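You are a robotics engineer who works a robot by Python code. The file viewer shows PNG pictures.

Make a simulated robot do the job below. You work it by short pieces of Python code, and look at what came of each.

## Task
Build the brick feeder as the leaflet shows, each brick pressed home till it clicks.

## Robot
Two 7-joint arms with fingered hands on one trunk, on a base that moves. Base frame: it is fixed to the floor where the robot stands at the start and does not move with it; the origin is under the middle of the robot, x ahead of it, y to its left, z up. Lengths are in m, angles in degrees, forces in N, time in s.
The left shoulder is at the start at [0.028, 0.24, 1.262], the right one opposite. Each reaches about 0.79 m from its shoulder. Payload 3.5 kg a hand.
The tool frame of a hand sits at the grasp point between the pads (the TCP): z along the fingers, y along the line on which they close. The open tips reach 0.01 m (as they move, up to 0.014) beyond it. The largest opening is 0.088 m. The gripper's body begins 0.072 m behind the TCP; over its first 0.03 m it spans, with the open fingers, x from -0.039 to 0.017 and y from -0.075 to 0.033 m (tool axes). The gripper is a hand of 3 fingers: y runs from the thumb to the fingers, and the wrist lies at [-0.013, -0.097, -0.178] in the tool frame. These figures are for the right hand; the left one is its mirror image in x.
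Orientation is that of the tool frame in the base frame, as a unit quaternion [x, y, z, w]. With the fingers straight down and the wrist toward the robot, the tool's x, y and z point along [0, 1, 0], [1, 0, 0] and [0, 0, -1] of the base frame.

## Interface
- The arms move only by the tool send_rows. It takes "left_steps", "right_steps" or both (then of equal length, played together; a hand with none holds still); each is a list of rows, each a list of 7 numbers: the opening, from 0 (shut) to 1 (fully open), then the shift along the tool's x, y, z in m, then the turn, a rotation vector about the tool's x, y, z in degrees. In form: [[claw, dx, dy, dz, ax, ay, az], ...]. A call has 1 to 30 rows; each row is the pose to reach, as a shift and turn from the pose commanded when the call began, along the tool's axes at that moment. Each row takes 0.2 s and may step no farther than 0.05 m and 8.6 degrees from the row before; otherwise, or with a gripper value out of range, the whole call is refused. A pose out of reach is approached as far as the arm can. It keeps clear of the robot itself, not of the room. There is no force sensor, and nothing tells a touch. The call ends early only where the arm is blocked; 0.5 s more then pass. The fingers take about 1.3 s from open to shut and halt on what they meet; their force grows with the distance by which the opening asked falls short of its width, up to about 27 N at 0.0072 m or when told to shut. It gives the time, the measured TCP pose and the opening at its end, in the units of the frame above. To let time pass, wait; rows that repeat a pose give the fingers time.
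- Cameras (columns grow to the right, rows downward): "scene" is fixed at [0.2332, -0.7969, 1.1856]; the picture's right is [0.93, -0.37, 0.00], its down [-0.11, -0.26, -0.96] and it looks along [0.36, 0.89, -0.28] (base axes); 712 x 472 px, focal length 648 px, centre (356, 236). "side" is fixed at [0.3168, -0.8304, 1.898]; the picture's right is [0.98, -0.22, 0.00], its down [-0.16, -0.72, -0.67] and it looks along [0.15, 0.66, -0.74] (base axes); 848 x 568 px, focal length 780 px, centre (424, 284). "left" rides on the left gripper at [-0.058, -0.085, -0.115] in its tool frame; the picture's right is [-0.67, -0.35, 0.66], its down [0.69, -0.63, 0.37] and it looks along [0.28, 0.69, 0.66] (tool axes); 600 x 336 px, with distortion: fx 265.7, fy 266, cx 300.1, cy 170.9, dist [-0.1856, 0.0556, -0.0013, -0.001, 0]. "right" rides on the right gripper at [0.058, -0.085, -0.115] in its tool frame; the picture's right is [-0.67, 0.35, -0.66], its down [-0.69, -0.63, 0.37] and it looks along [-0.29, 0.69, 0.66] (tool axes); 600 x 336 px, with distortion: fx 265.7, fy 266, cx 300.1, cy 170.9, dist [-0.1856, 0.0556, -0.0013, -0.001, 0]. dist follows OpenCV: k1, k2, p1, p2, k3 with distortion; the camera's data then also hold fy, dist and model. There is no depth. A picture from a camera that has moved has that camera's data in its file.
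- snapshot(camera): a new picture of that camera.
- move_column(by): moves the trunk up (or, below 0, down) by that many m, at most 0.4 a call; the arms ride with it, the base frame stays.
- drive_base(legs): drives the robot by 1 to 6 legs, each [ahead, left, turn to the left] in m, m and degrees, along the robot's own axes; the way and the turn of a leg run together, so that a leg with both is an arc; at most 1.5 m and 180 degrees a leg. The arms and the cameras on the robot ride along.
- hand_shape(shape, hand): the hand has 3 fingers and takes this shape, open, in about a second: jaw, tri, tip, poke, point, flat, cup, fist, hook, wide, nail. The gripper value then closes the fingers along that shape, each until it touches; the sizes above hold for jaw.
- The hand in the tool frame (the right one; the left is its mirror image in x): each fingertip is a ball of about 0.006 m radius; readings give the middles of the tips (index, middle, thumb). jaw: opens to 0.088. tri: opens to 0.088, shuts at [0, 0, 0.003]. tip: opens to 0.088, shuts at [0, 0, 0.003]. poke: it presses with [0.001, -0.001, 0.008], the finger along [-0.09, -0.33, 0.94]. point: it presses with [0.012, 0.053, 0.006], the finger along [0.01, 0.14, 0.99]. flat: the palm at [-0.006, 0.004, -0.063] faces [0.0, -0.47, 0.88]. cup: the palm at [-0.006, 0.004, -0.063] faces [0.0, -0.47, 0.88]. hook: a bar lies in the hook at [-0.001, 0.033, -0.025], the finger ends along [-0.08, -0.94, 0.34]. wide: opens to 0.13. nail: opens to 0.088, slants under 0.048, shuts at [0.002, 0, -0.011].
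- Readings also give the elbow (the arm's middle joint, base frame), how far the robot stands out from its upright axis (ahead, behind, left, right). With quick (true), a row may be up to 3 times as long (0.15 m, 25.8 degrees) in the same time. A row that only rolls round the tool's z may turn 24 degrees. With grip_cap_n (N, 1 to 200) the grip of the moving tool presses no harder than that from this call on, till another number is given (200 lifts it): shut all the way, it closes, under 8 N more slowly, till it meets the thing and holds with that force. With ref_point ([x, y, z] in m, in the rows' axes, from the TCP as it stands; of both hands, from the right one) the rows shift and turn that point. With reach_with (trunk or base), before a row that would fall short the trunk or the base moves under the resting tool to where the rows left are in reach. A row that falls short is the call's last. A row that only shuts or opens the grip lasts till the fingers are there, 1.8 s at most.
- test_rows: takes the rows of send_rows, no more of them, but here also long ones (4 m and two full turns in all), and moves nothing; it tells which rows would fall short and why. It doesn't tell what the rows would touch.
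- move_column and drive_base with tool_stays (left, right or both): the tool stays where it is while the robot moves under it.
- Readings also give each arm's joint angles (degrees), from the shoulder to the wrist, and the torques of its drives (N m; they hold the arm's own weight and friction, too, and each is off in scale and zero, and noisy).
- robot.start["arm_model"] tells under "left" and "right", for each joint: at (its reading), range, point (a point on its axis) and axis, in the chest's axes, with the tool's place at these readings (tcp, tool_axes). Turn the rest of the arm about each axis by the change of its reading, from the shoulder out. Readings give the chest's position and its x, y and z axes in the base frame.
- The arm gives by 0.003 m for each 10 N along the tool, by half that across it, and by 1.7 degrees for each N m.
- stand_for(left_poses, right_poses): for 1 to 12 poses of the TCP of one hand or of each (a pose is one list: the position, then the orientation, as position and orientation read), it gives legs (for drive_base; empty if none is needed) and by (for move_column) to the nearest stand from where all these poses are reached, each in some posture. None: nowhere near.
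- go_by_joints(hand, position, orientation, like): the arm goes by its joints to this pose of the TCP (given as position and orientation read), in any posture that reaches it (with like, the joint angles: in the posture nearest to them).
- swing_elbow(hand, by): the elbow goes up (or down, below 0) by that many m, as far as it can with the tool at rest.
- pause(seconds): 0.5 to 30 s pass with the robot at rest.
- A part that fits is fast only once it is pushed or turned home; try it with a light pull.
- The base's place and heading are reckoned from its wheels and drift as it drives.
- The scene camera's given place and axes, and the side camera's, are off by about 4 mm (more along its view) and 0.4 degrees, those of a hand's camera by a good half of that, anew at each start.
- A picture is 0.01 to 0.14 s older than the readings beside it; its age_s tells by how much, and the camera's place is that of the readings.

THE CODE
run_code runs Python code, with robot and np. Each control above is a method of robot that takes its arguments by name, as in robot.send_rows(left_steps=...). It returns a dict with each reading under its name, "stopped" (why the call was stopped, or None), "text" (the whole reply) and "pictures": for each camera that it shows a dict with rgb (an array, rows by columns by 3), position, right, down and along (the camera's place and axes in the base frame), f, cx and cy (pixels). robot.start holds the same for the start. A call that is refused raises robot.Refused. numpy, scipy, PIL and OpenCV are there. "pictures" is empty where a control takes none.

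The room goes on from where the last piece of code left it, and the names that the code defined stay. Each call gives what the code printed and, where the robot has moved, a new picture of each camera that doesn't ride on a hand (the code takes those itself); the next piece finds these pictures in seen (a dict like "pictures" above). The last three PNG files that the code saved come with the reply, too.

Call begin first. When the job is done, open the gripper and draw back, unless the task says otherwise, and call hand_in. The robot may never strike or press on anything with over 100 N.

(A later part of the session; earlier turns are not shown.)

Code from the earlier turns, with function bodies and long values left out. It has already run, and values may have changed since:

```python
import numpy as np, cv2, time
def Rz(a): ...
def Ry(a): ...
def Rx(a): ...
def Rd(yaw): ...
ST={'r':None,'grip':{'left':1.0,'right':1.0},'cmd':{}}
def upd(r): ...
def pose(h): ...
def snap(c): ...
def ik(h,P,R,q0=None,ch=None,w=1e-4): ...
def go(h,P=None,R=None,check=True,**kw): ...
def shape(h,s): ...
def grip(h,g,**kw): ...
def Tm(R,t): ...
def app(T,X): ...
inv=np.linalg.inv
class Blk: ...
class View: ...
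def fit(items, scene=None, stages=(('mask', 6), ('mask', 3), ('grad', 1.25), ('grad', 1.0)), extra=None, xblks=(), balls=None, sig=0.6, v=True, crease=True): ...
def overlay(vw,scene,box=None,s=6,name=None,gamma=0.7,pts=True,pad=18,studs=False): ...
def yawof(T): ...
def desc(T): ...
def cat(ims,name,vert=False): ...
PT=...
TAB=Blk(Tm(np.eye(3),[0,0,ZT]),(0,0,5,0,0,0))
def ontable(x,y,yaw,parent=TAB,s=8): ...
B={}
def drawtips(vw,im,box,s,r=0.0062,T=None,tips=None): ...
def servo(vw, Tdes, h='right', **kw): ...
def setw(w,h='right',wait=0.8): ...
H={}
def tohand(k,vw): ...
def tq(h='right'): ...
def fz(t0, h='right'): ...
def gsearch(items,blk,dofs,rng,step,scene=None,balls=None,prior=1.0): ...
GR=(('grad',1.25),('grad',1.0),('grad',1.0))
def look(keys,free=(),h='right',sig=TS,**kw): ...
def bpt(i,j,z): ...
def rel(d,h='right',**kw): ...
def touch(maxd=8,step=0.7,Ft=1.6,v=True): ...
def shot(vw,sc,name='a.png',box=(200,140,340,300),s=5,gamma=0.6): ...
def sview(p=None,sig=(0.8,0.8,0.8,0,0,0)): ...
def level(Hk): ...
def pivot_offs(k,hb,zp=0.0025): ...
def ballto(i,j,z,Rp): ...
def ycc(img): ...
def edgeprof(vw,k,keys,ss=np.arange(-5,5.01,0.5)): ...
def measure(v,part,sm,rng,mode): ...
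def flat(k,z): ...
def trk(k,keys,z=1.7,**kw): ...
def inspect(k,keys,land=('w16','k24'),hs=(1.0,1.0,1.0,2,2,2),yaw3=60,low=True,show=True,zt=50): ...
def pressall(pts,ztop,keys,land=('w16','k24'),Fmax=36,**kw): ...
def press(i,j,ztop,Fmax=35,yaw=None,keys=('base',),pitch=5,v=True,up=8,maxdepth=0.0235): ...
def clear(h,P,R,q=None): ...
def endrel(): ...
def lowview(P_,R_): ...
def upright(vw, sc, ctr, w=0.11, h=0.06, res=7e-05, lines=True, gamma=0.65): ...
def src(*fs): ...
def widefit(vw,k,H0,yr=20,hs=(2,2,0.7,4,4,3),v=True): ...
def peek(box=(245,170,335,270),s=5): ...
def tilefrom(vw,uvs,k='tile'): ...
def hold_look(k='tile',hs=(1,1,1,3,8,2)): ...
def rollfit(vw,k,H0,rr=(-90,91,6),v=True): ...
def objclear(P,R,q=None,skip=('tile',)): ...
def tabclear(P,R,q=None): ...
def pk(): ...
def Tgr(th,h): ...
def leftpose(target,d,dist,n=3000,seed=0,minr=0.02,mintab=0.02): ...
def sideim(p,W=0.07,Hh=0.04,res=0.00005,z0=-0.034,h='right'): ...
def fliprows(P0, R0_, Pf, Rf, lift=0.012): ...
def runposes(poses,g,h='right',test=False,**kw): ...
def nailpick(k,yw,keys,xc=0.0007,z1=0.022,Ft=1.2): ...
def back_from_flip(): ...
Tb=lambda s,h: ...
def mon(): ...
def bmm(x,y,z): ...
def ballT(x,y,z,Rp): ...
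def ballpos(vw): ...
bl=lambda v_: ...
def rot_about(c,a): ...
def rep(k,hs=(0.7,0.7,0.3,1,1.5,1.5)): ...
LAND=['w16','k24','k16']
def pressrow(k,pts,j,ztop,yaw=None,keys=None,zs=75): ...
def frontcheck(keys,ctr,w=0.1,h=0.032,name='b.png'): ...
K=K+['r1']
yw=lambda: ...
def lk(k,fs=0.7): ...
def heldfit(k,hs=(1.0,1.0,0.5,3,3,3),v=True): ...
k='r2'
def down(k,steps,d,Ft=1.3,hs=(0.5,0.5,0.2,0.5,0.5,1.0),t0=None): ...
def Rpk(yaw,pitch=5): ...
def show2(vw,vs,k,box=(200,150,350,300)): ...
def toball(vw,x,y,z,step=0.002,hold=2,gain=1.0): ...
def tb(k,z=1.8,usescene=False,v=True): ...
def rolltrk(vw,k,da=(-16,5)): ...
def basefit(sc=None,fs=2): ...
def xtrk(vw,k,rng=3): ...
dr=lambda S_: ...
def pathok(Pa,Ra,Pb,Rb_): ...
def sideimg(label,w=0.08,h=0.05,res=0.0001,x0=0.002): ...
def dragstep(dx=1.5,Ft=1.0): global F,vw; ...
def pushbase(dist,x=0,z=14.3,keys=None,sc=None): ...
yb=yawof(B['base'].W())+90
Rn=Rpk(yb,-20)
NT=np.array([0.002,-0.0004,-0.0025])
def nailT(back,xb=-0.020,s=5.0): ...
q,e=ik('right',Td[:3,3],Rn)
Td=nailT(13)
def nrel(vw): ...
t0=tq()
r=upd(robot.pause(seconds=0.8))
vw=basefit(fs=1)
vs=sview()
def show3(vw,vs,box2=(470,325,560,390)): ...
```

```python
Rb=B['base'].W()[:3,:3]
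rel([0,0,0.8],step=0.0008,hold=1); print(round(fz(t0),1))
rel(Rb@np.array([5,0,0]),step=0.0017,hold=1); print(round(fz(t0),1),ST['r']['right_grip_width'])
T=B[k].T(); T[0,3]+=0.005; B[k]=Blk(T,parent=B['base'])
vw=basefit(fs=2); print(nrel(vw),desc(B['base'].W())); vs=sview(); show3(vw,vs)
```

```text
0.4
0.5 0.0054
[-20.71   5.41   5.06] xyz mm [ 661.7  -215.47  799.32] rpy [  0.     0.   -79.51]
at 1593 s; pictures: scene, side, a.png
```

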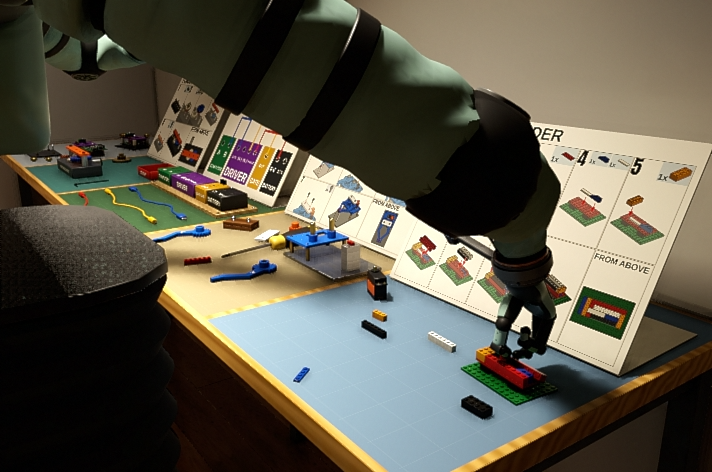

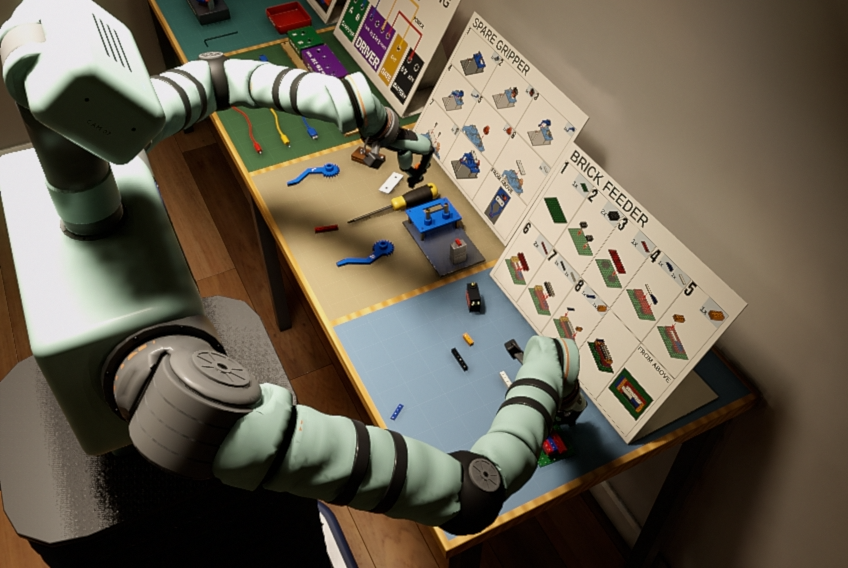

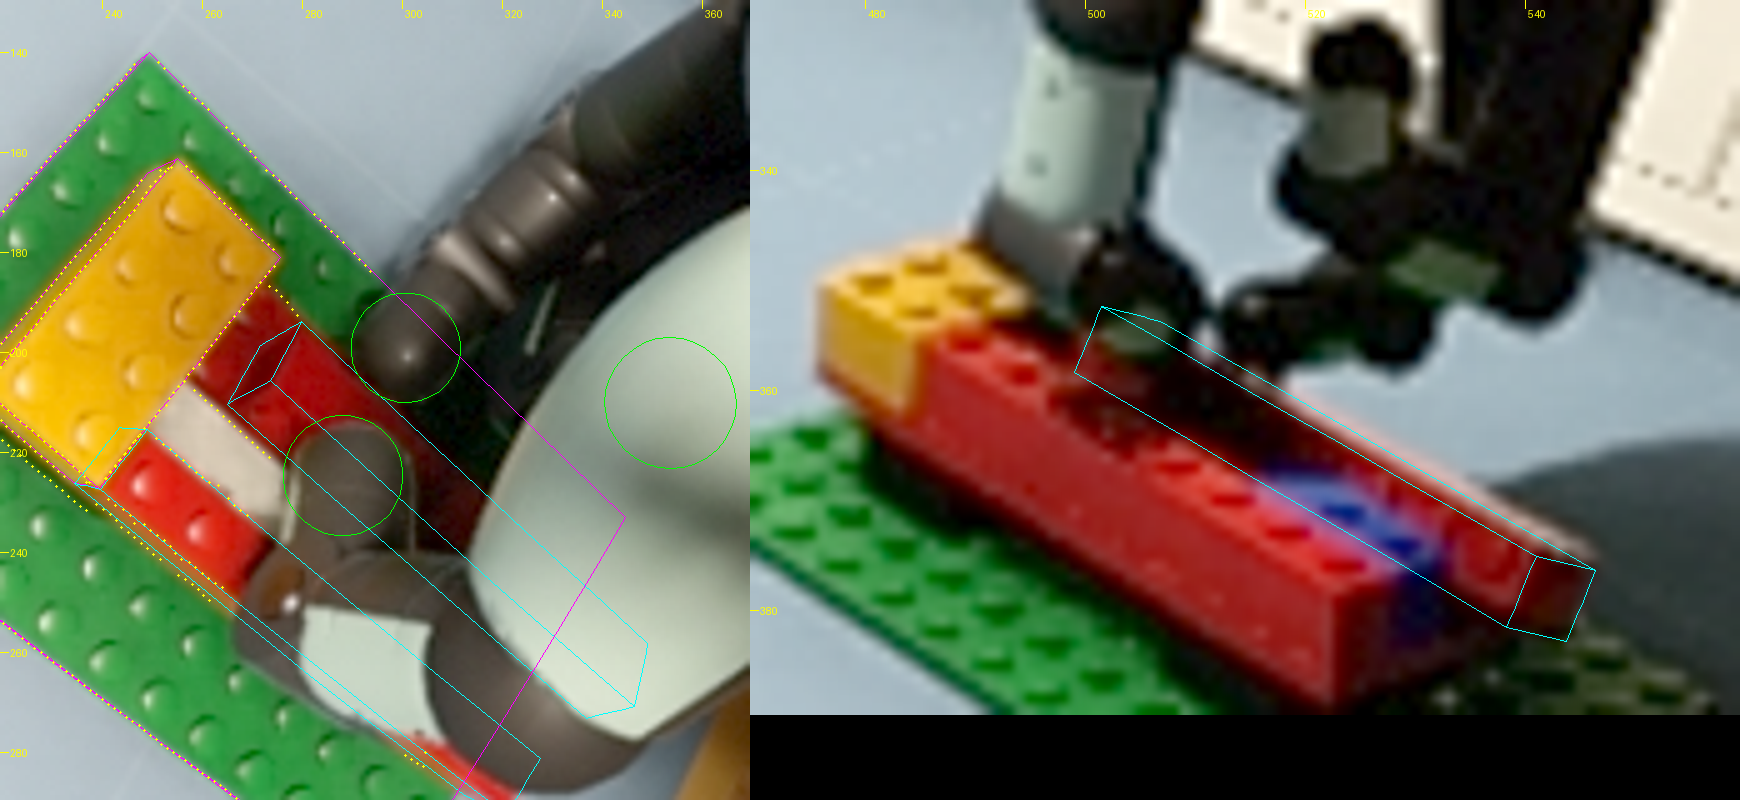

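```python
rel(Rb@np.array([12,0,0]),step=0.003,hold=1); print(round(fz(t0),1),ST['r']['right_grip_width'])
T=B[k].T(); T[0,3]+=0.012; B[k]=Blk(T,parent=B['base'])
rel([0,0,-0.5],hold=1); print(round(fz(t0),1))
setw(0.014)
rel(-Rn[:,2]*8,step=0.002,hold=1); rel(-Rn[:,2]*25,step=0.008,hold=1)
def twoviews(zs=0.868,off=(-0.05,0.0)):
    yb=yawof(B['base'].W())+90; c0=B['base'].W()[:3,3]
    go('right',np.r_[c0[:2],zs]+Rd(yb)@np.array([off[0],off[1],0]),Rd(yb),step=0.015,hold=2,v=False)
    va=basefit(); print(desc(B['base'].W()))
    go('right',np.r_[c0[:2],zs]+Rd(yb+60)@np.array([-0.035,-0.025,0]),Rd(yb+60),hold=2,v=False)
    vb=look(K+LAND,v=False,scene=[(PT[k],B[k])]); return va,vb
va,vb=twoviews(off=(-0.06,0.0)); vs=sview()
b=Blk(B[k].T(),(1.5,0.7,0.5,3,0.5,1),parent=B['base']); it=[(va,PT[k],b),(vb,PT[k],b)]; gsearch(it,b,[0,1,5],[3,1,1],[.25,.25,.25],scene=[(PT[j],B[j]) for j in K],prior=0.3)
fit([(v_,PT[j],B[j]) for v_ in (va,vb) for j in K]+it,stages=GR,v=False); print(desc(b.T()),np.round(b.sd,2))
V_=app(b.T(),PT[k].V)*1000; print(np.round(V_,1)); B[k]=Blk(b.T(),parent=B['base'])
cat([overlay(va,[(PT[k],b)],s=6,pad=15),overlay(vb,[(PT[k],b)],s=6,pad=15),overlay(vs,[(PT[k],b)],s=9,pad=8,pts=False)],'a.png')
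```

```text
0.9 0.0054
0.9
grip right 0.0133 [[0.0026, 0.0127, -0.0101], [-0.0074, -0.0034, -0.0404], [0.0017, -0.0137, -0.0117]] None
0.0136 [[0.0026, 0.0127, -0.0101], [-0.0068, -0.0022, -0.0396], [0.0017, -0.0137, -0.0117]]
xyz mm [ 662.09 -218.64  799.32] rpy [  0.     0.   -79.44]
xyz mm [23.38 11.14 19.87] rpy [65.84 -0.25 -0.38] [0.13 0.18 0.3  0.55 0.42 0.27]
[[-8.5  9.8 16.2]
 [55.3  9.3 16.5]
 [55.2  0.6 20.4]
 [-8.6  1.  20.1]
 [-8.5 12.9 23.3]
 [55.3 12.5 23.6]
 [55.2  3.8 27.5]
 [-8.6  4.2 27.2]]
at 1603 s; pictures: scene, side, a.png
```

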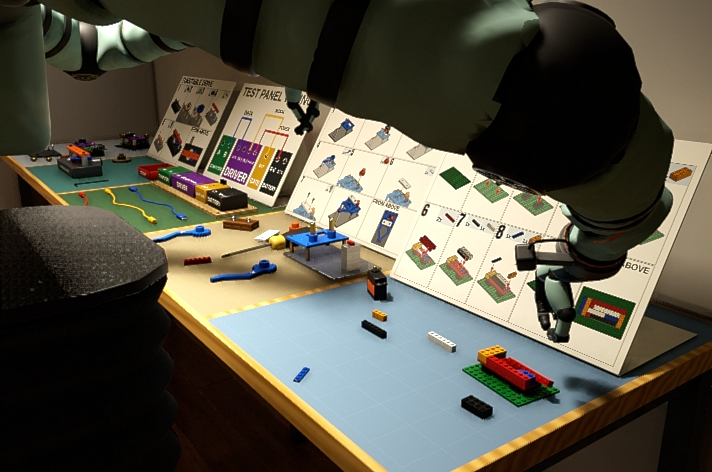

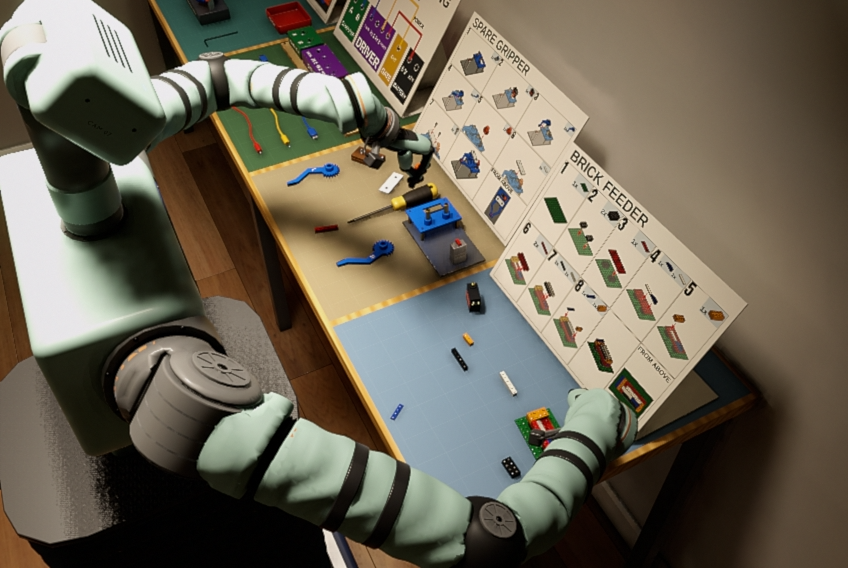

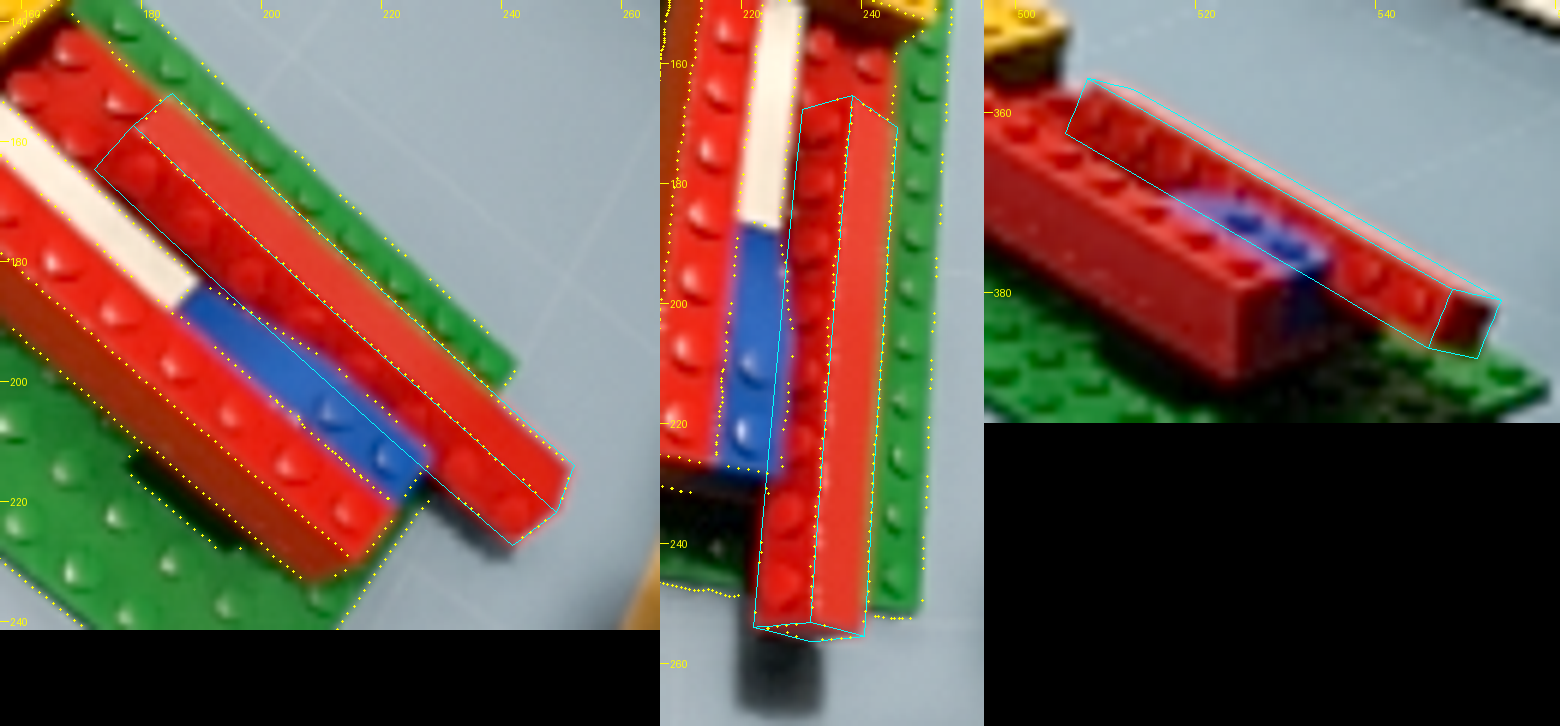

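```python
yb=yawof(B['base'].W())+90
Rg=Rd(yb+90)@Ry(-40); print(np.round(B['base'].W()[:3,:3].T@Rg,2))
GT=np.array([0.0005,0,0.003])
Pg=bmm(25.6,6.3,24.3)-Rg@GT
q,e=ik('right',Pg,Rg); print(np.round(q),e,clear('right',Pg,Rg,q),tabclear(Pg,Rg,q),objclear(Pg,Rg,q,skip=K+['r2']))
for yw_,P_ in ((75,[0.55,-0.17,0.81]),(85,[0.56,-0.17,0.81]),(75,[0.57,-0.15,0.81])):
    Rf=Rd(yw_)@Ry(26); q,e=ik('right',np.array(P_),Rf); print(yw_,np.round(q),round(e,4),clear('right',np.array(P_),Rf,q),tabclear(np.array(P_),Rf,q),objclear(np.array(P_),Rf,q,skip=['r2']))
for j in ('w16','k24','k16','bp','o13'): print(j,desc(B[j].W()))
print(robot.start['arm_model']['right'])
```

```text
[[-0.   -1.    0.  ]
 [-0.77  0.    0.64]
 [-0.64  0.   -0.77]]
[ 36.  52. -62.  82.  91. -16. -79.] 1.9625802594703715e-07 [ 0.0118  0.0876 -0.016 ] [0.056 0.085 0.119 0.055 0.154 0.195 0.24  0.293] (0.042, 'k24')
75 [ 45.  41. -67.  71. 127. -53. -27.] 0.0 [-0.0042  0.1467  0.0163] [0.043 0.072 0.112 0.122 0.142 0.177 0.215 0.259] (0.036, 'o24')
85 [ 48.  36. -65.  60. 133. -67. -35.] 0.0 [-0.0042  0.134   0.0082] [0.043 0.072 0.112 0.122 0.142 0.174 0.209 0.248] (0.027, 'o24')
75 [ 47.  36. -66.  63. 128. -56. -29.] 0.0 [-0.0042  0.125   0.0054] [0.043 0.072 0.112 0.122 0.142 0.174 0.208 0.247] (0.024, 'o24')
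w16 xyz mm [ 629.79 -108.1   799.32] rpy [  0.     0.   -76.46]
k24 xyz mm [ 593.54 -261.9   799.32] rpy [  0.     0.   -72.38]
k16 xyz mm [560.05 -42.51 799.32] rpy [  0.     0.   -73.57]
bp xyz mm [ 435.65 -126.38  799.32] rpy [   0.      0.   -128.24]
o13 xyz mm [584.21  -2.99 799.32] rpy [  0.     0.   -69.92]
{'at': [14.91, 32.17, 3.65, 140.25, 87.53, -144.06, 83.48], 'range': [[-66.0, 170.0], [-23.0, 147.0], [-147.0, 147.0], [2.0, 144.0], [-164.0, 164.0], [-164.0, 164.0], [-172.0, 172.0]], 'point': [[0.0382, -0.1718, 0.0013], [0.0433, -0.239, 0.002], [0.0659, -0.2863, -0.0716], [0.1462, -0.396, -0.2352], [0.2107, -0.3671, -0.1703], [0.2927, -0.2861, -0.0138], [0.3275, -0.2861, -0.0564]], 'axis': [[-0.0005, -0.9551, 0.2964], [-0.966, -0.0762, -0.2471], [0.2497, -0.5236, -0.8146], [-0.1286, -0.8517, 0.508], [0.4216, 0.4167, 0.8053], [0.9826, -0.0983, 0.1575], [0.633, -0.0008, -0.7741]], 'slides': [False, False, False, False, False, False, False], 'tcp': [0.3965, -0.2736, -0.1876], 'tool_axes': [[0.0001, 1.0, -0.0009], [0.9992, -0.0001, 0.0396], [0.0396, -0.0009, -0.9992]]}
at 1603 s; pictures: none, as the robot has not moved
```

```python
rel([0,0,15]); shape('right','tip'); upd(robot.pause(seconds=0.8)); setw(0.070)
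go('right',Pg+[0,0,0.065],Rg,v=False); print(ST['r']['right_joint angles'],ST['r']['right_elbow'])
go('right',Pg+[0,0,0.020],Rg,step=0.01,hold=2,v=False); print(ST['r']['right_joint angles'],ST['r']['right_elbow'],tabclear(*pose('right'),ST['r']['right_joint angles']))
vw=look(K+['w16','k16'],v=False,scene=[(PT[k],B[k])]); vs=sview()
def tipsb(vw): return np.round(app(inv(B['base'].W())@vw.tool.W(),np.array(vw.p['tips'])[::2])*1000,1)
print(tipsb(vw),vw.p['tips'],np.round(vw.tool.x,1))
cat([shot(vw,[(PT[j],B[j]) for j in (k,'o24','r1','base')],None,box=(170,90,400,336),s=4),drawtips(vs,overlay(vs,[(PT[k],B[k])],box=(450,315,570,405),s=8,pts=False,gamma=0.6),(450,315,570,405),8,T=vw.tool.W(),tips=vw.p['tips'])],'a.png')
```

```text
grip right 0.0718 [[0.0003, 0.0387, 0.0038], [-0.0069, -0.0032, -0.0398], [0.0005, -0.0403, 0.0037]] None
0.0728 [[-0.0001, 0.0399, 0.0039], [-0.0071, -0.0035, -0.0397], [0.0008, -0.0421, 0.0036]]
[42.4, 61.7, -65.2, 95.2, 75.5, -18.4, -53.5] [0.423, -0.5704, 1.1527]
[42.5, 57.4, -70.3, 87.6, 81.5, -11.7, -64.7] [0.4246, -0.5514, 1.1345] [0.077 0.105 0.14  0.075 0.179 0.224 0.271 0.324]
[[-13.2   6.5  43.3]
 [ 70.3   5.2  43.4]] [[ 0.0002  0.0414  0.0043]
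 [-0.0071 -0.0035 -0.0397]
 [ 0.0008 -0.0421  0.0036]] [ 0.3 -0.9 -0.4  0.1  0.1  0. ]
at 1610 s; pictures: scene, side, a.png
```

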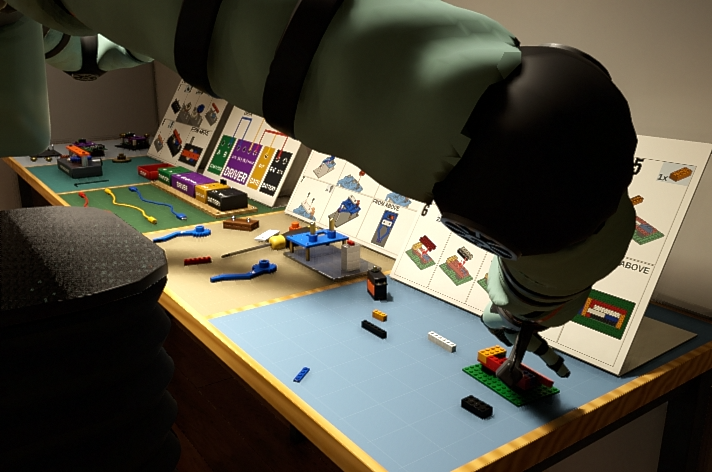

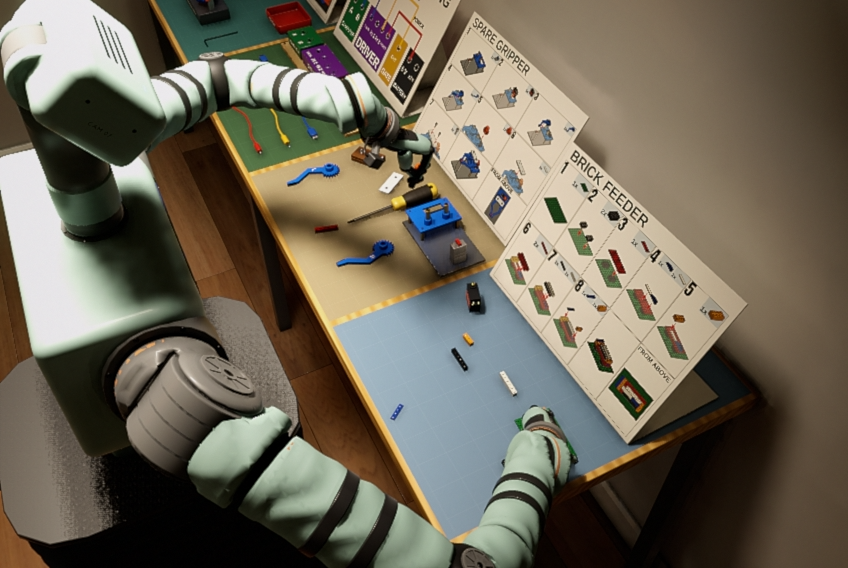

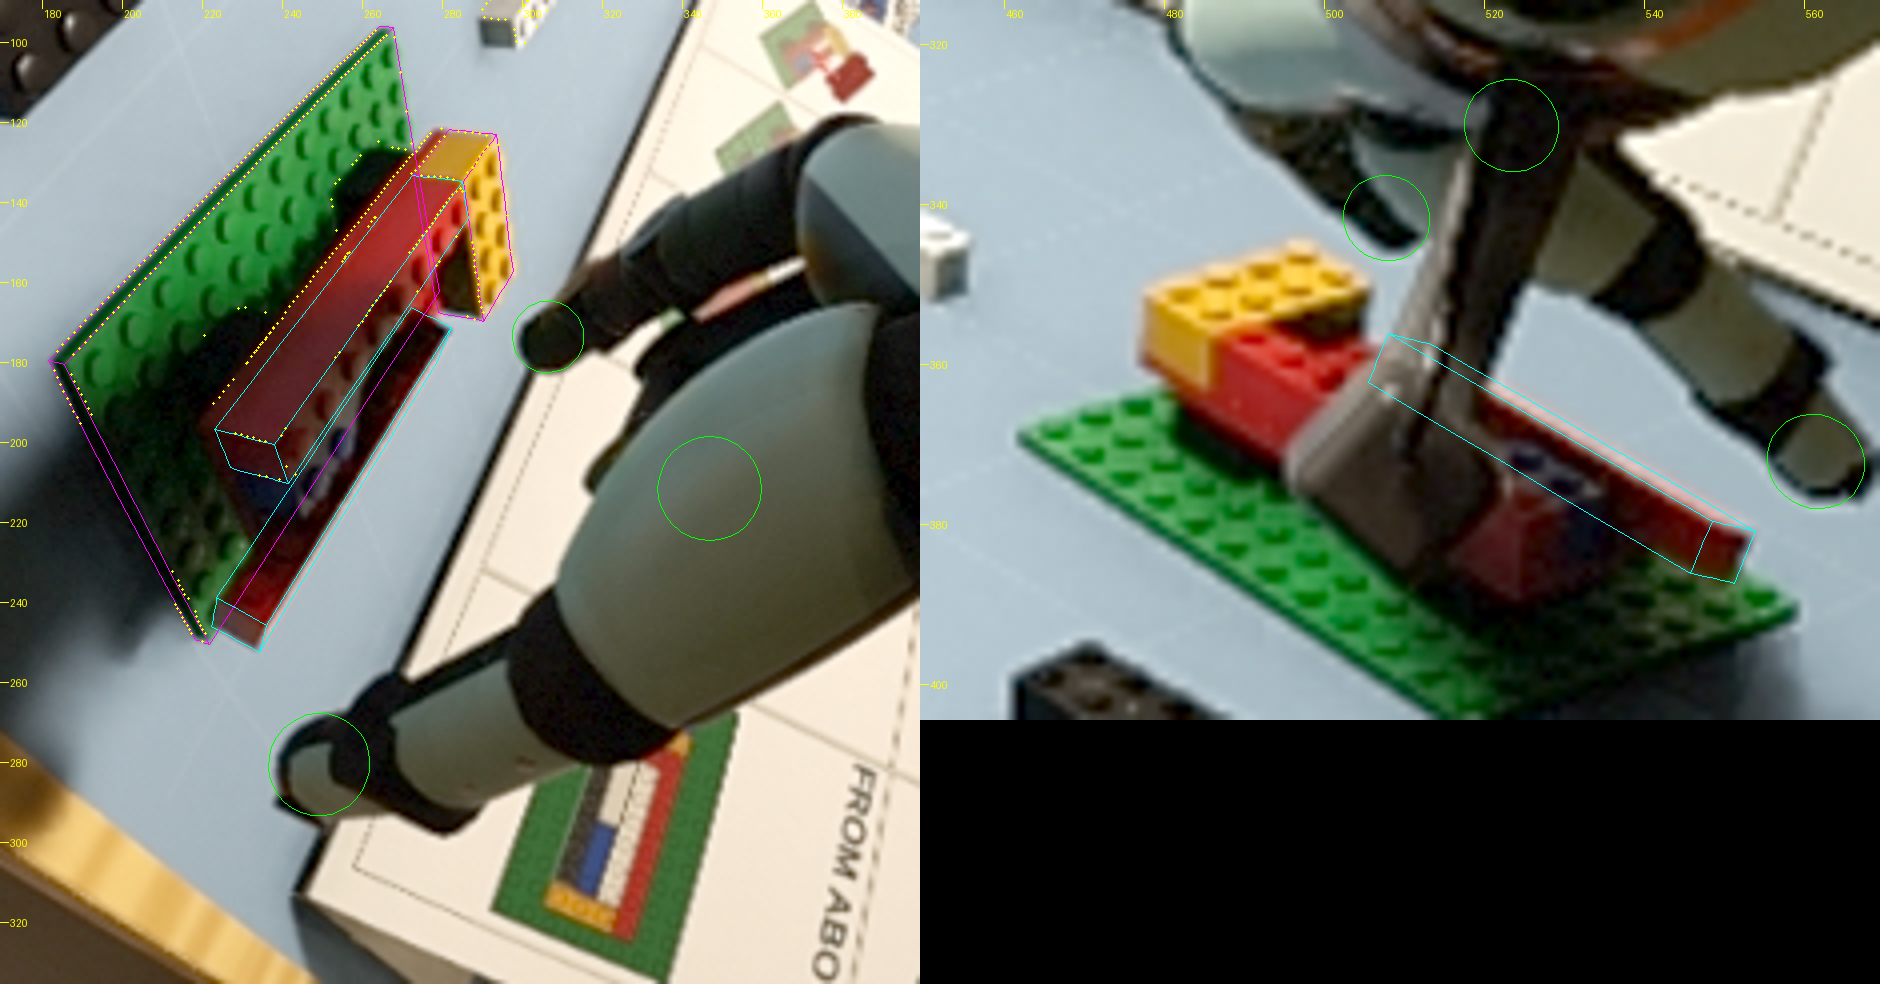

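```python
IX=np.array([0.0002,0.0405,0.0038])
def ixpos(vw): return app(inv(B['base'].W())@vw.tool.W(),IX)*1000
def toix(vw,x,y,z,step=0.003,gain=1.0): rel(B['base'].W()[:3,:3]@(np.array([x,y,z])-ixpos(vw))*gain,step=step,hold=2)
KL=K+['w16','k16']; t0=tq()
for z_ in (36,32,29,26.5,24.5,24.4):
    toix(vw,-15.6,6.3,z_,step=0.002,gain=0.9); vw=look(KL,v=False,scene=[(PT[k],B[k])]); print(np.round(ixpos(vw),1),tipsb(vw)[1],round(fz(t0),1),np.round(vw.tool.x[:3],1))
    if fz(t0)>1.5: break
vs=sview()
def show4(vw,vs,b=None):
    b=b or B[k]
    cat([shot(vw,[(PT[k],b)],None,box=(210,120,370,320),s=5),overlay(vs,[(PT[k],b)],box=(450,325,570,405),s=8,pts=False,gamma=0.6)],'a.png')
show4(vw,vs)
```

```text
[-14.6   6.4  36.2] [67.9  5.4 35.8] -0.2 [-0.5 -0.7 -0.7]
[-16.    5.9  31.9] [66.6  4.9 31.6] 0.5 [-0.1 -0.3 -0.2]
[-15.4   6.1  29.7] [67.2  5.1 29.3] 0.1 [ 0.  -1.4 -0.3]
[-15.9   5.9  26.5] [66.7  5.  26.2] 0.1 [ 0.4 -1.4 -1.2]
[-15.5   7.4  24.6] [67.1  6.3 24.3] -0.1 [ 1.  -0.8 -0.3]
[-15.6   6.5  24.8] [67.   5.4 24.5] 0.3 [ 0.1  0.  -0.6]
at 1616 s; pictures: scene, side, a.png
```

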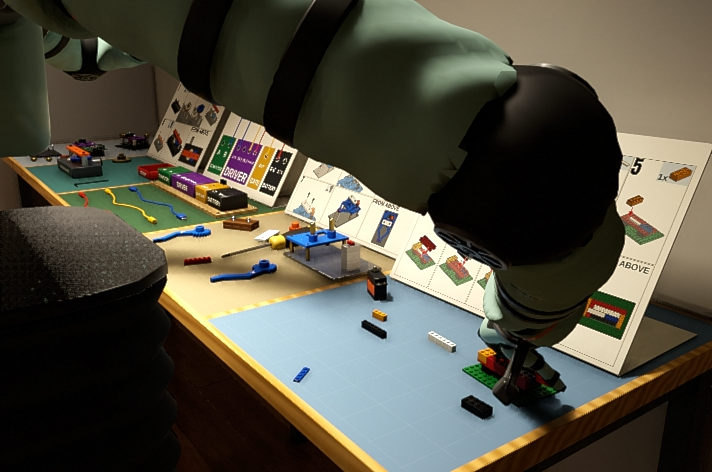

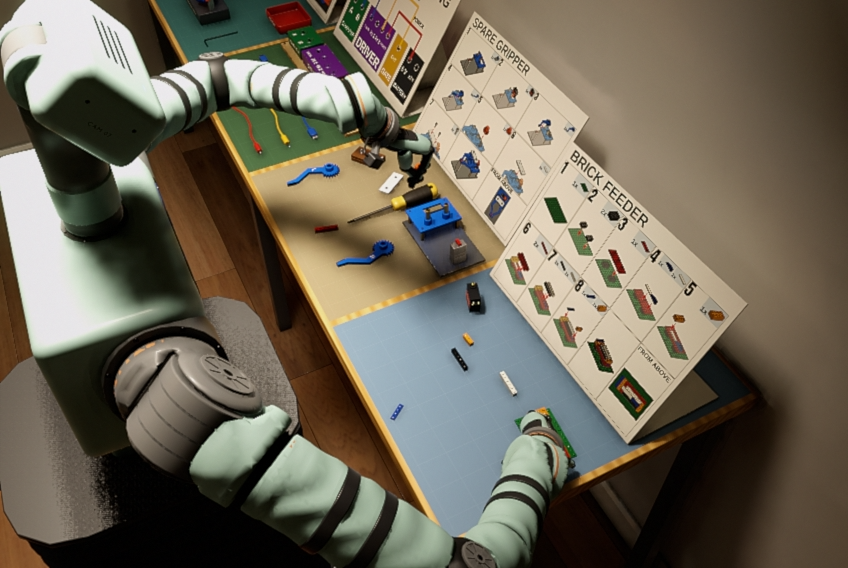

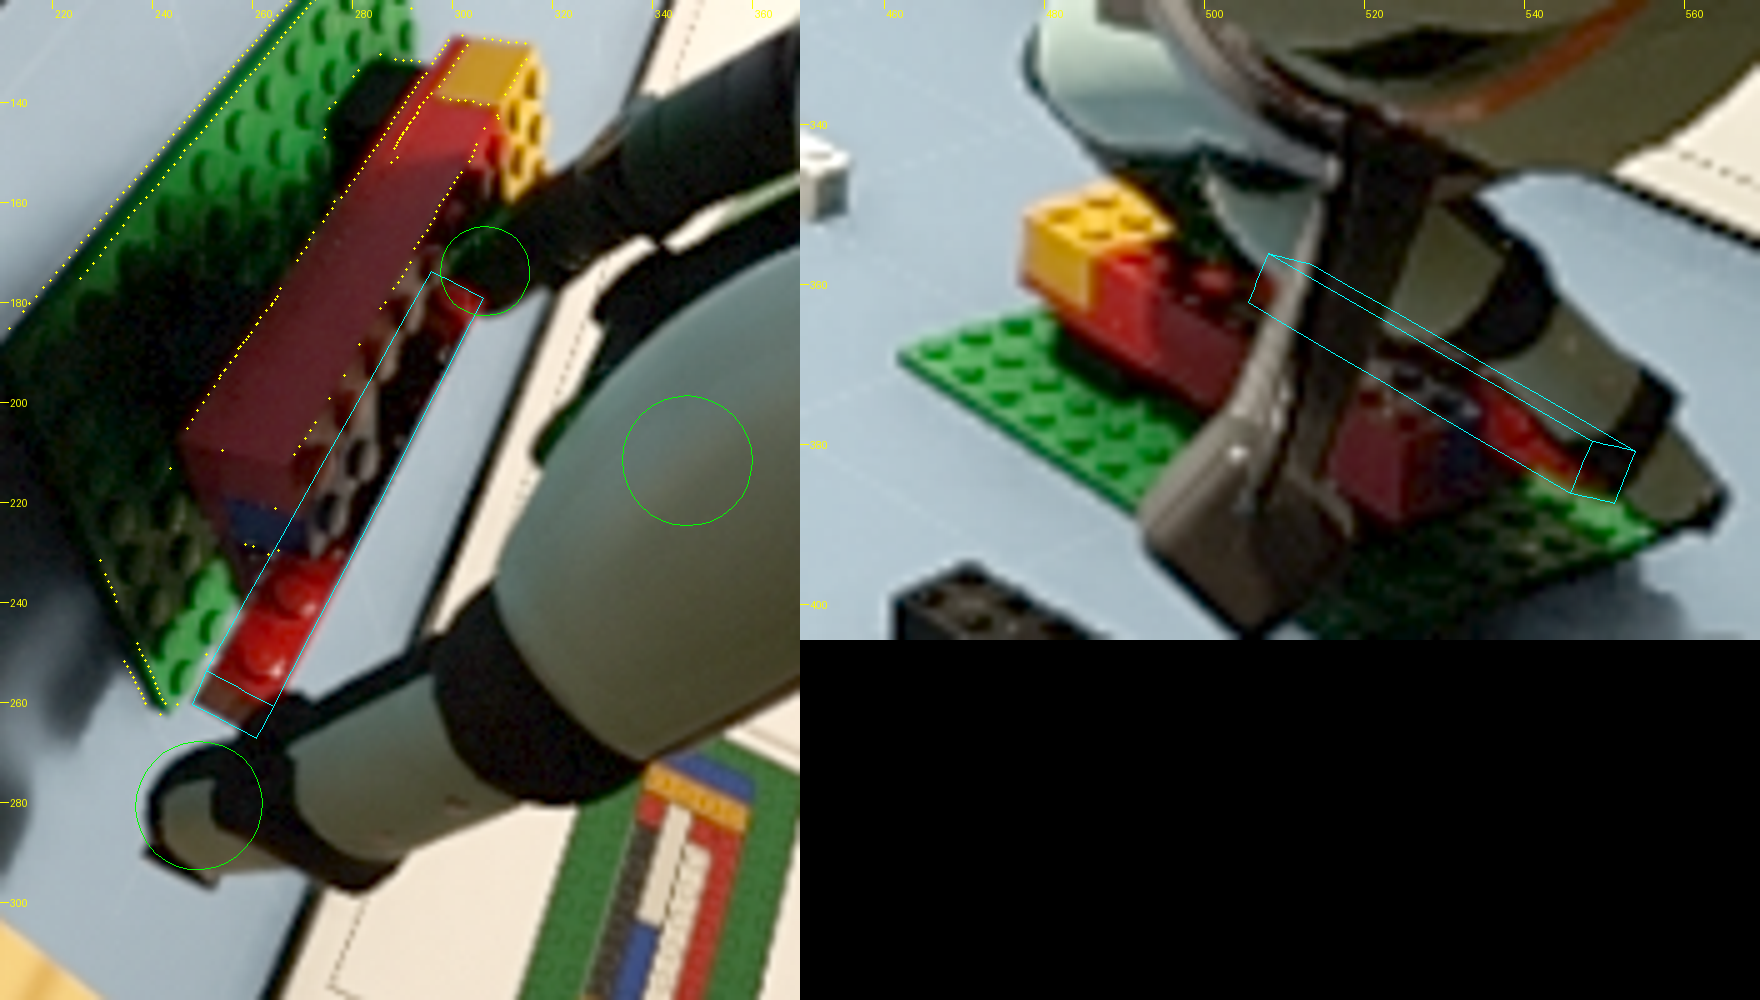

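```python
toix(vw,-15.3,6.8,23.7,step=0.001); vw=look(KL,v=False,scene=[(PT[k],B[k])]); print(np.round(ixpos(vw),1),tipsb(vw)[1],round(fz(t0),1))
grip('right',0.0,grip_cap_n=3); r=upd(robot.pause(seconds=0.8)); print(r['right_grip_width'],r['right_fingertips'][::2],round(fz(t0),1))
v1=look(KL,free=['base'],fs=1.5,v=False,scene=[(PT[k],B[k])]); print(tipsb(v1),desc(B['base'].W()))
tp=tipsb(v1); T=B[k].T(); T[0,3]=tp[:,0].mean()*1e-3; B[k]=Blk(T,parent=B['base']); tohand(k,v1)
rel([0,0,2],step=0.001,hold=1); rel([0,0,4],step=0.002,hold=2)
v2=look(KL,free=['base'],fs=1,v=False,scene=[(PT[k],B[k])]); hb=Blk(H[k],(1,1,1,2,8,2),parent=v2.tool); print(ST['r']['right_grip_width'],desc(B['base'].W()))
box=(210,120,370,320)
cat([shot(v1,[(PT[k],B[k])],None,box),shot(v2,[(PT[k],hb)],None,box)],'a.png')
```

```text
[-15.5   6.1  23.3] [67.1  5.1 23. ] 0.2
grip right 0.0635 [[0.0, 0.0359, 0.0028], [-0.007, -0.0036, -0.0415], [0.0006, -0.0361, 0.0027]] None
0.0603 [[0.0, 0.0359, 0.0028], [0.0006, -0.0361, 0.0027]] 0.1
[[-10.8   5.8  24.3]
 [ 61.2   5.3  23.9]] xyz mm [ 661.82 -218.69  799.32] rpy [  0.     0.   -79.71]
0.0603 xyz mm [ 661.73 -218.15  799.32] rpy [  0.     0.   -79.76]
at 1620 s; pictures: scene, side, a.png
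```

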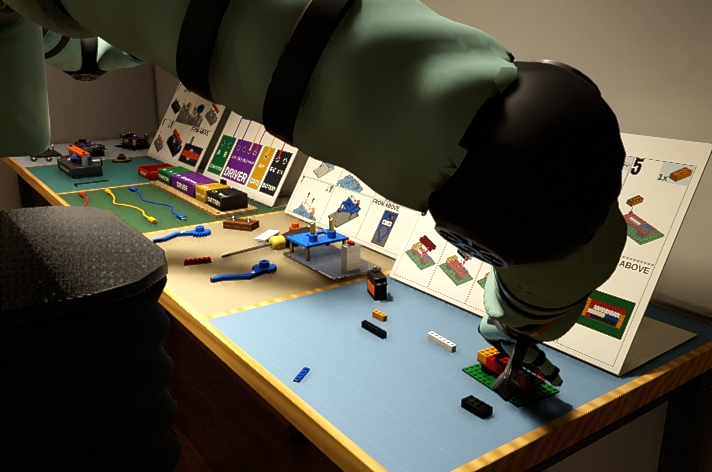

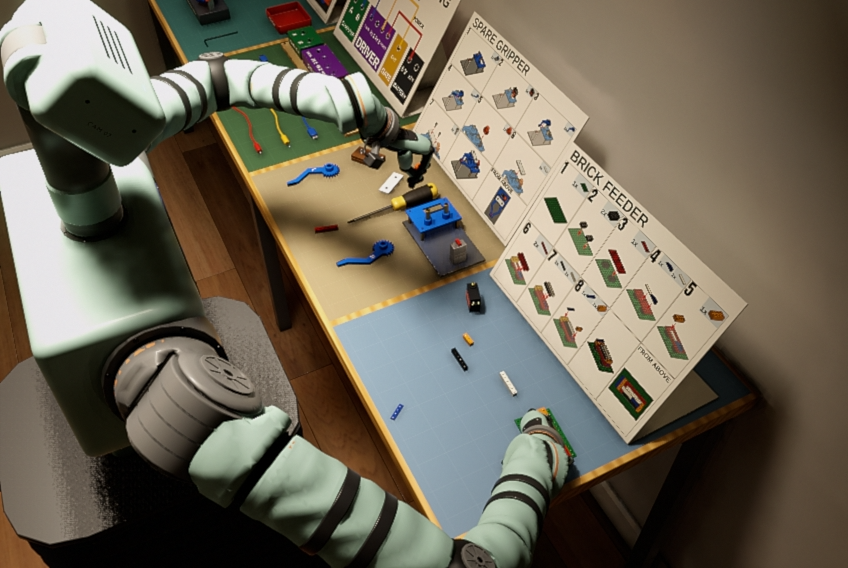

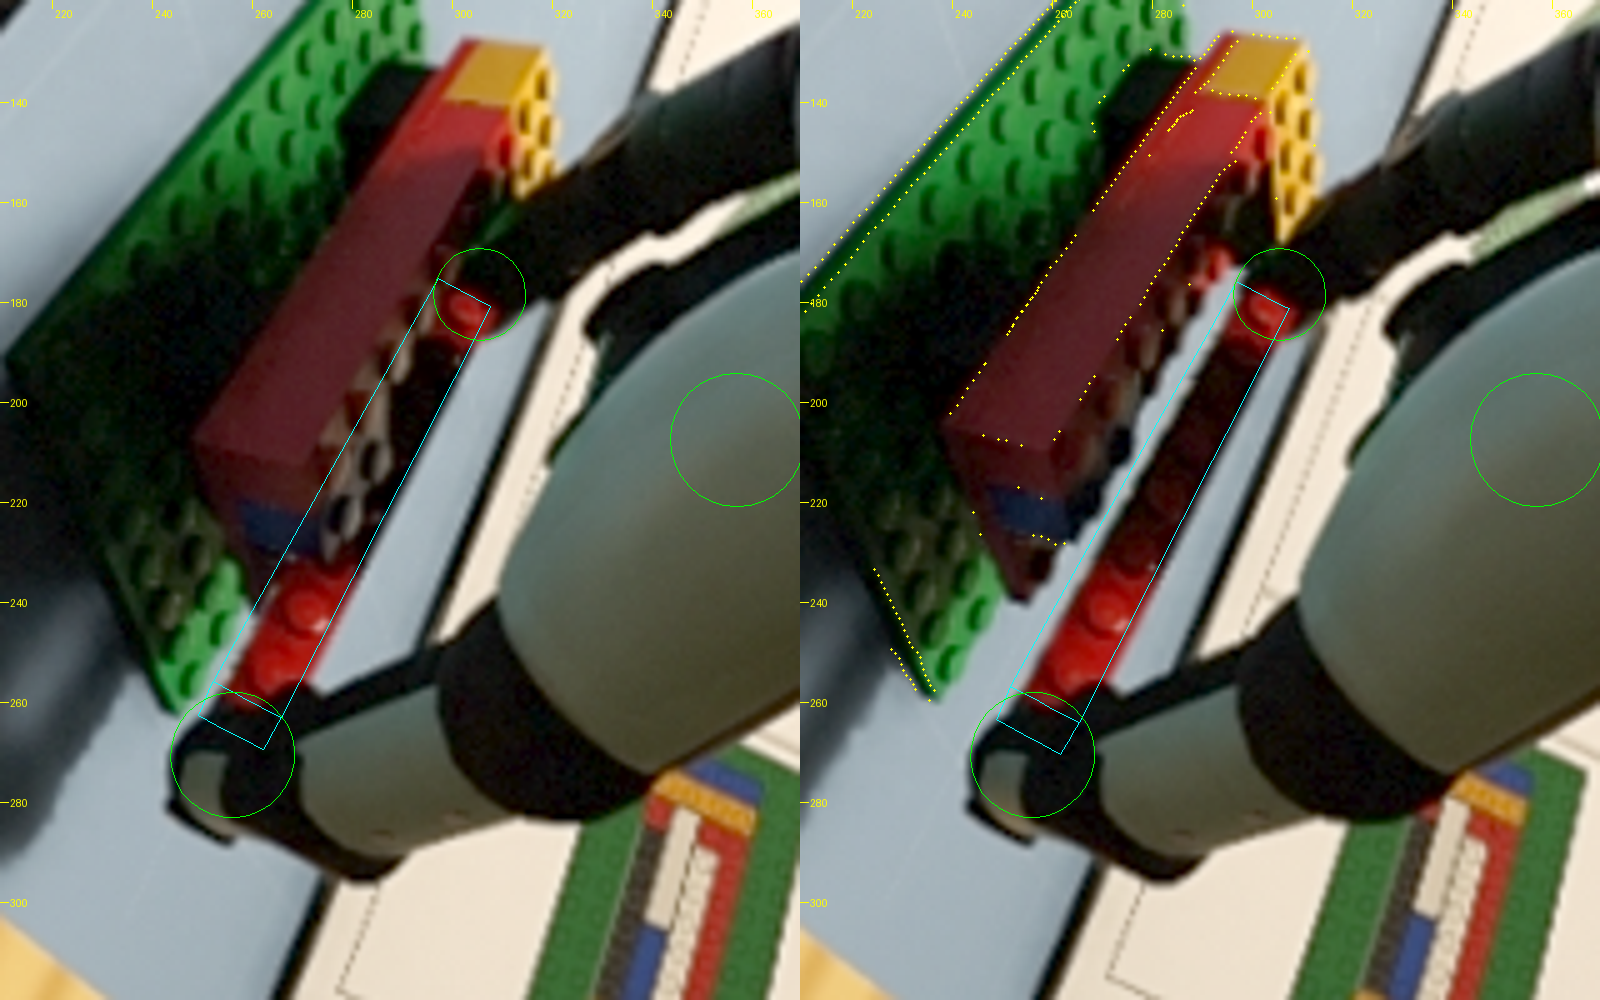

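```python
rel([0,0,10],step=0.004)
P,R=ST['cmd']['right']
go('right',[0.60,-0.205,P[2]],Rd(93)@Ry(-25),step=0.015,v=False)
go('right',[0.556,-0.172,0.828],Rd(85)@Ry(0),step=0.012,hold=2,v=False); print(ST['r']['right_joint angles'],ST['r']['right_grip_width'])
vw=View(snap('right'),sig=(0,0,0,0,0,0)); res=[]
for a in range(-30,31,6):
    hb=Blk(H[k]@Tm(Rx(a),np.array([0,0,0.0048])-Rx(a)@np.array([0,0,0.0048])),(1.5,1,1.5,1.5,6,1.5),parent=vw.tool); it=[(vw,PT[k],hb)]
    s=gsearch(it,hb,[0,2,5],[3,3,2],[.3,.3,.5],prior=0.2); res.append((s,a,hb.T()))
print([(round(float(s),2),a) for s,a,_ in res]); s,a,T=max(res,key=lambda x:x[0])
hb=Blk(T,(1,1,1,1.5,6,1.5),parent=vw.tool); fit([(vw,PT[k],hb)],stages=GR); print(desc(hb.W()),np.round(hb.sd,2))
vs=sview(); cat([shot(vw,[(PT[k],hb)],None,box=(210,140,350,300),s=5),overlay(vs,[(PT[k],hb)],s=8,pad=25,pts=False,gamma=0.6)],'a.png')
```

```text
[40.9, 46.6, -62.9, 92.1, 86.2, -46.5, -15.3] 0.0603
[(0.59, -30), (0.63, -24), (0.76, -18), (0.83, -12), (1.14, -6), (1.2, 0), (1.15, 6), (0.8, 12), (0.68, 18), (0.61, 24), (0.63, 30)]
ri663/r2 n=96 mad=0.15 mean=+0.01
xyz mm [ 555.74 -172.96  818.92] rpy [ 26.18  -0.14 -94.68] [0.72 1.   0.8  1.31 4.26 0.65]
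at 1625 s; pictures: scene, side, a.png
```

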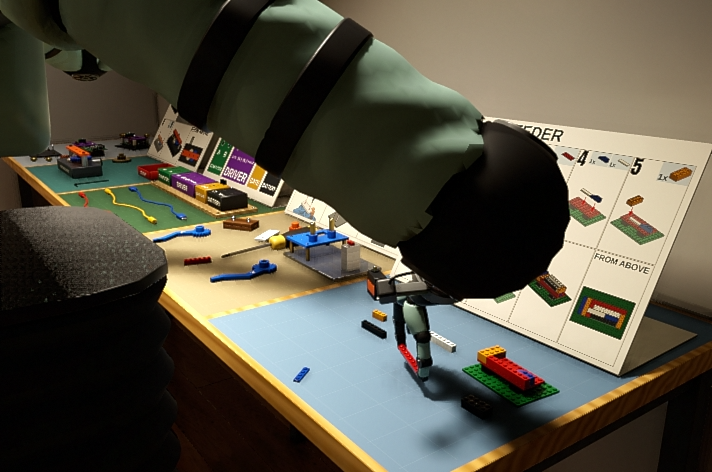

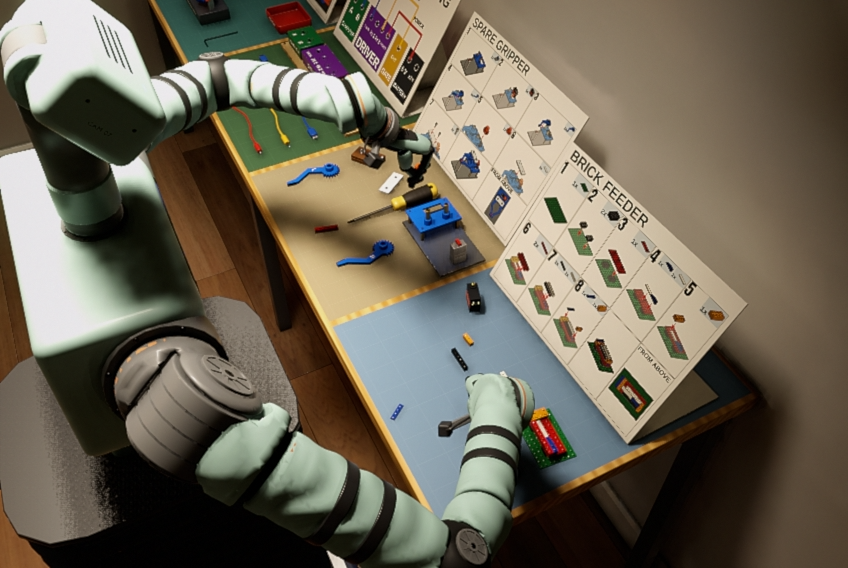

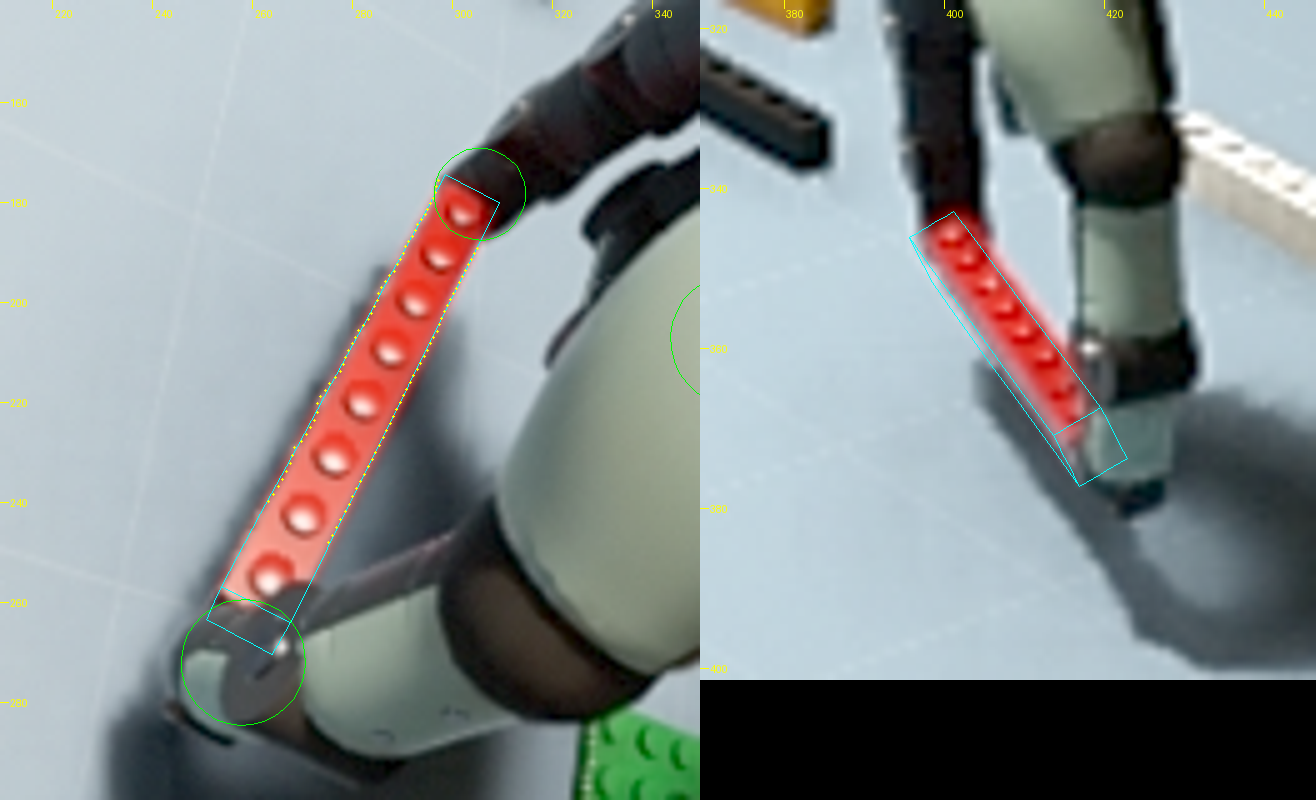

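```python
H[k]=hb.T()
Tw=Tm(Rz(-94.7),[0.556,-0.173,TAB.W()[2,3]+0.010]); Td=Tw@inv(H[k]); print(desc(Td))
go('right',Td[:3,3]+[0,0,0.006],Td[:3,:3],step=0.008,v=False); go('right',Td[:3,3]-[0,0,0.005],Td[:3,:3],step=0.004,hold=2,v=False)
touch(maxd=8,step=0.7,Ft=1.3)
v1,hb=heldfit(k,hs=(0.7,0.7,0.7,1,4,1)); print(desc(hb.W()))
rel([0,0,0.5],hold=1); setw(0.072)
Tt=inv(TAB.W())@hb.W(); B[k]=ontable(Tt[0,3],Tt[1,3],yawof(Tt),s=1.5)
rel([0,0,6],step=0.002,hold=1)
go('right',[0.556,-0.172,0.835],Rd(85.3),step=0.006,hold=2,v=False)
vw=look(K+['w16','k16',k],free=[k],fs=1.5); vs=sview()
cat([shot(vw,[(PT[k],B[k])],None,box=(180,130,350,300),s=5),overlay(vs,[(PT[k],B[k])],s=8,pad=25,pts=False,gamma=0.6)],'a.png')
```

```text
xyz mm [ 558.22 -173.05  816.68] rpy [-179.97  -26.06  174.9 ]
touch [(811.0, 0.0), (810.3, 1.8)]
held xyz mm [-1.31 -0.15  7.7 ] rpy [ 26.09  -0.12 -90.06] 0.0601
xyz mm [ 554.59 -173.95  802.8 ] rpy [  0.06   0.07 -95.39]
grip right 0.0702 [[-0.0011, 0.0419, 0.0025], [-0.0071, -0.0028, -0.0407], [-0.0003, -0.043, 0.002]] None
0.0701 [[-0.0011, 0.0419, 0.0025], [-0.0066, -0.003, -0.0399], [-0.0003, -0.043, 0.002]]
ri666/k16 n=38 mad=0.13 mean=+0.12; ri666/r2 n=166 mad=0.19 mean=+0.14
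tool xyz mm [ 554.92 -174.31  835.76] rpy [-180.     -0.11  175.16] corr [ 0.22 -0.81 -0.04 -0.11  0.11 -0.02]
r2 world xyz mm [ 554.47 -174.81  799.32] rpy [  0.     0.   -95.47] | in tool xyz mm [ 0.33 -0.53 36.44] rpy [  0.11  -0.   -89.37]
at 1633 s; pictures: scene, side, a.png
```

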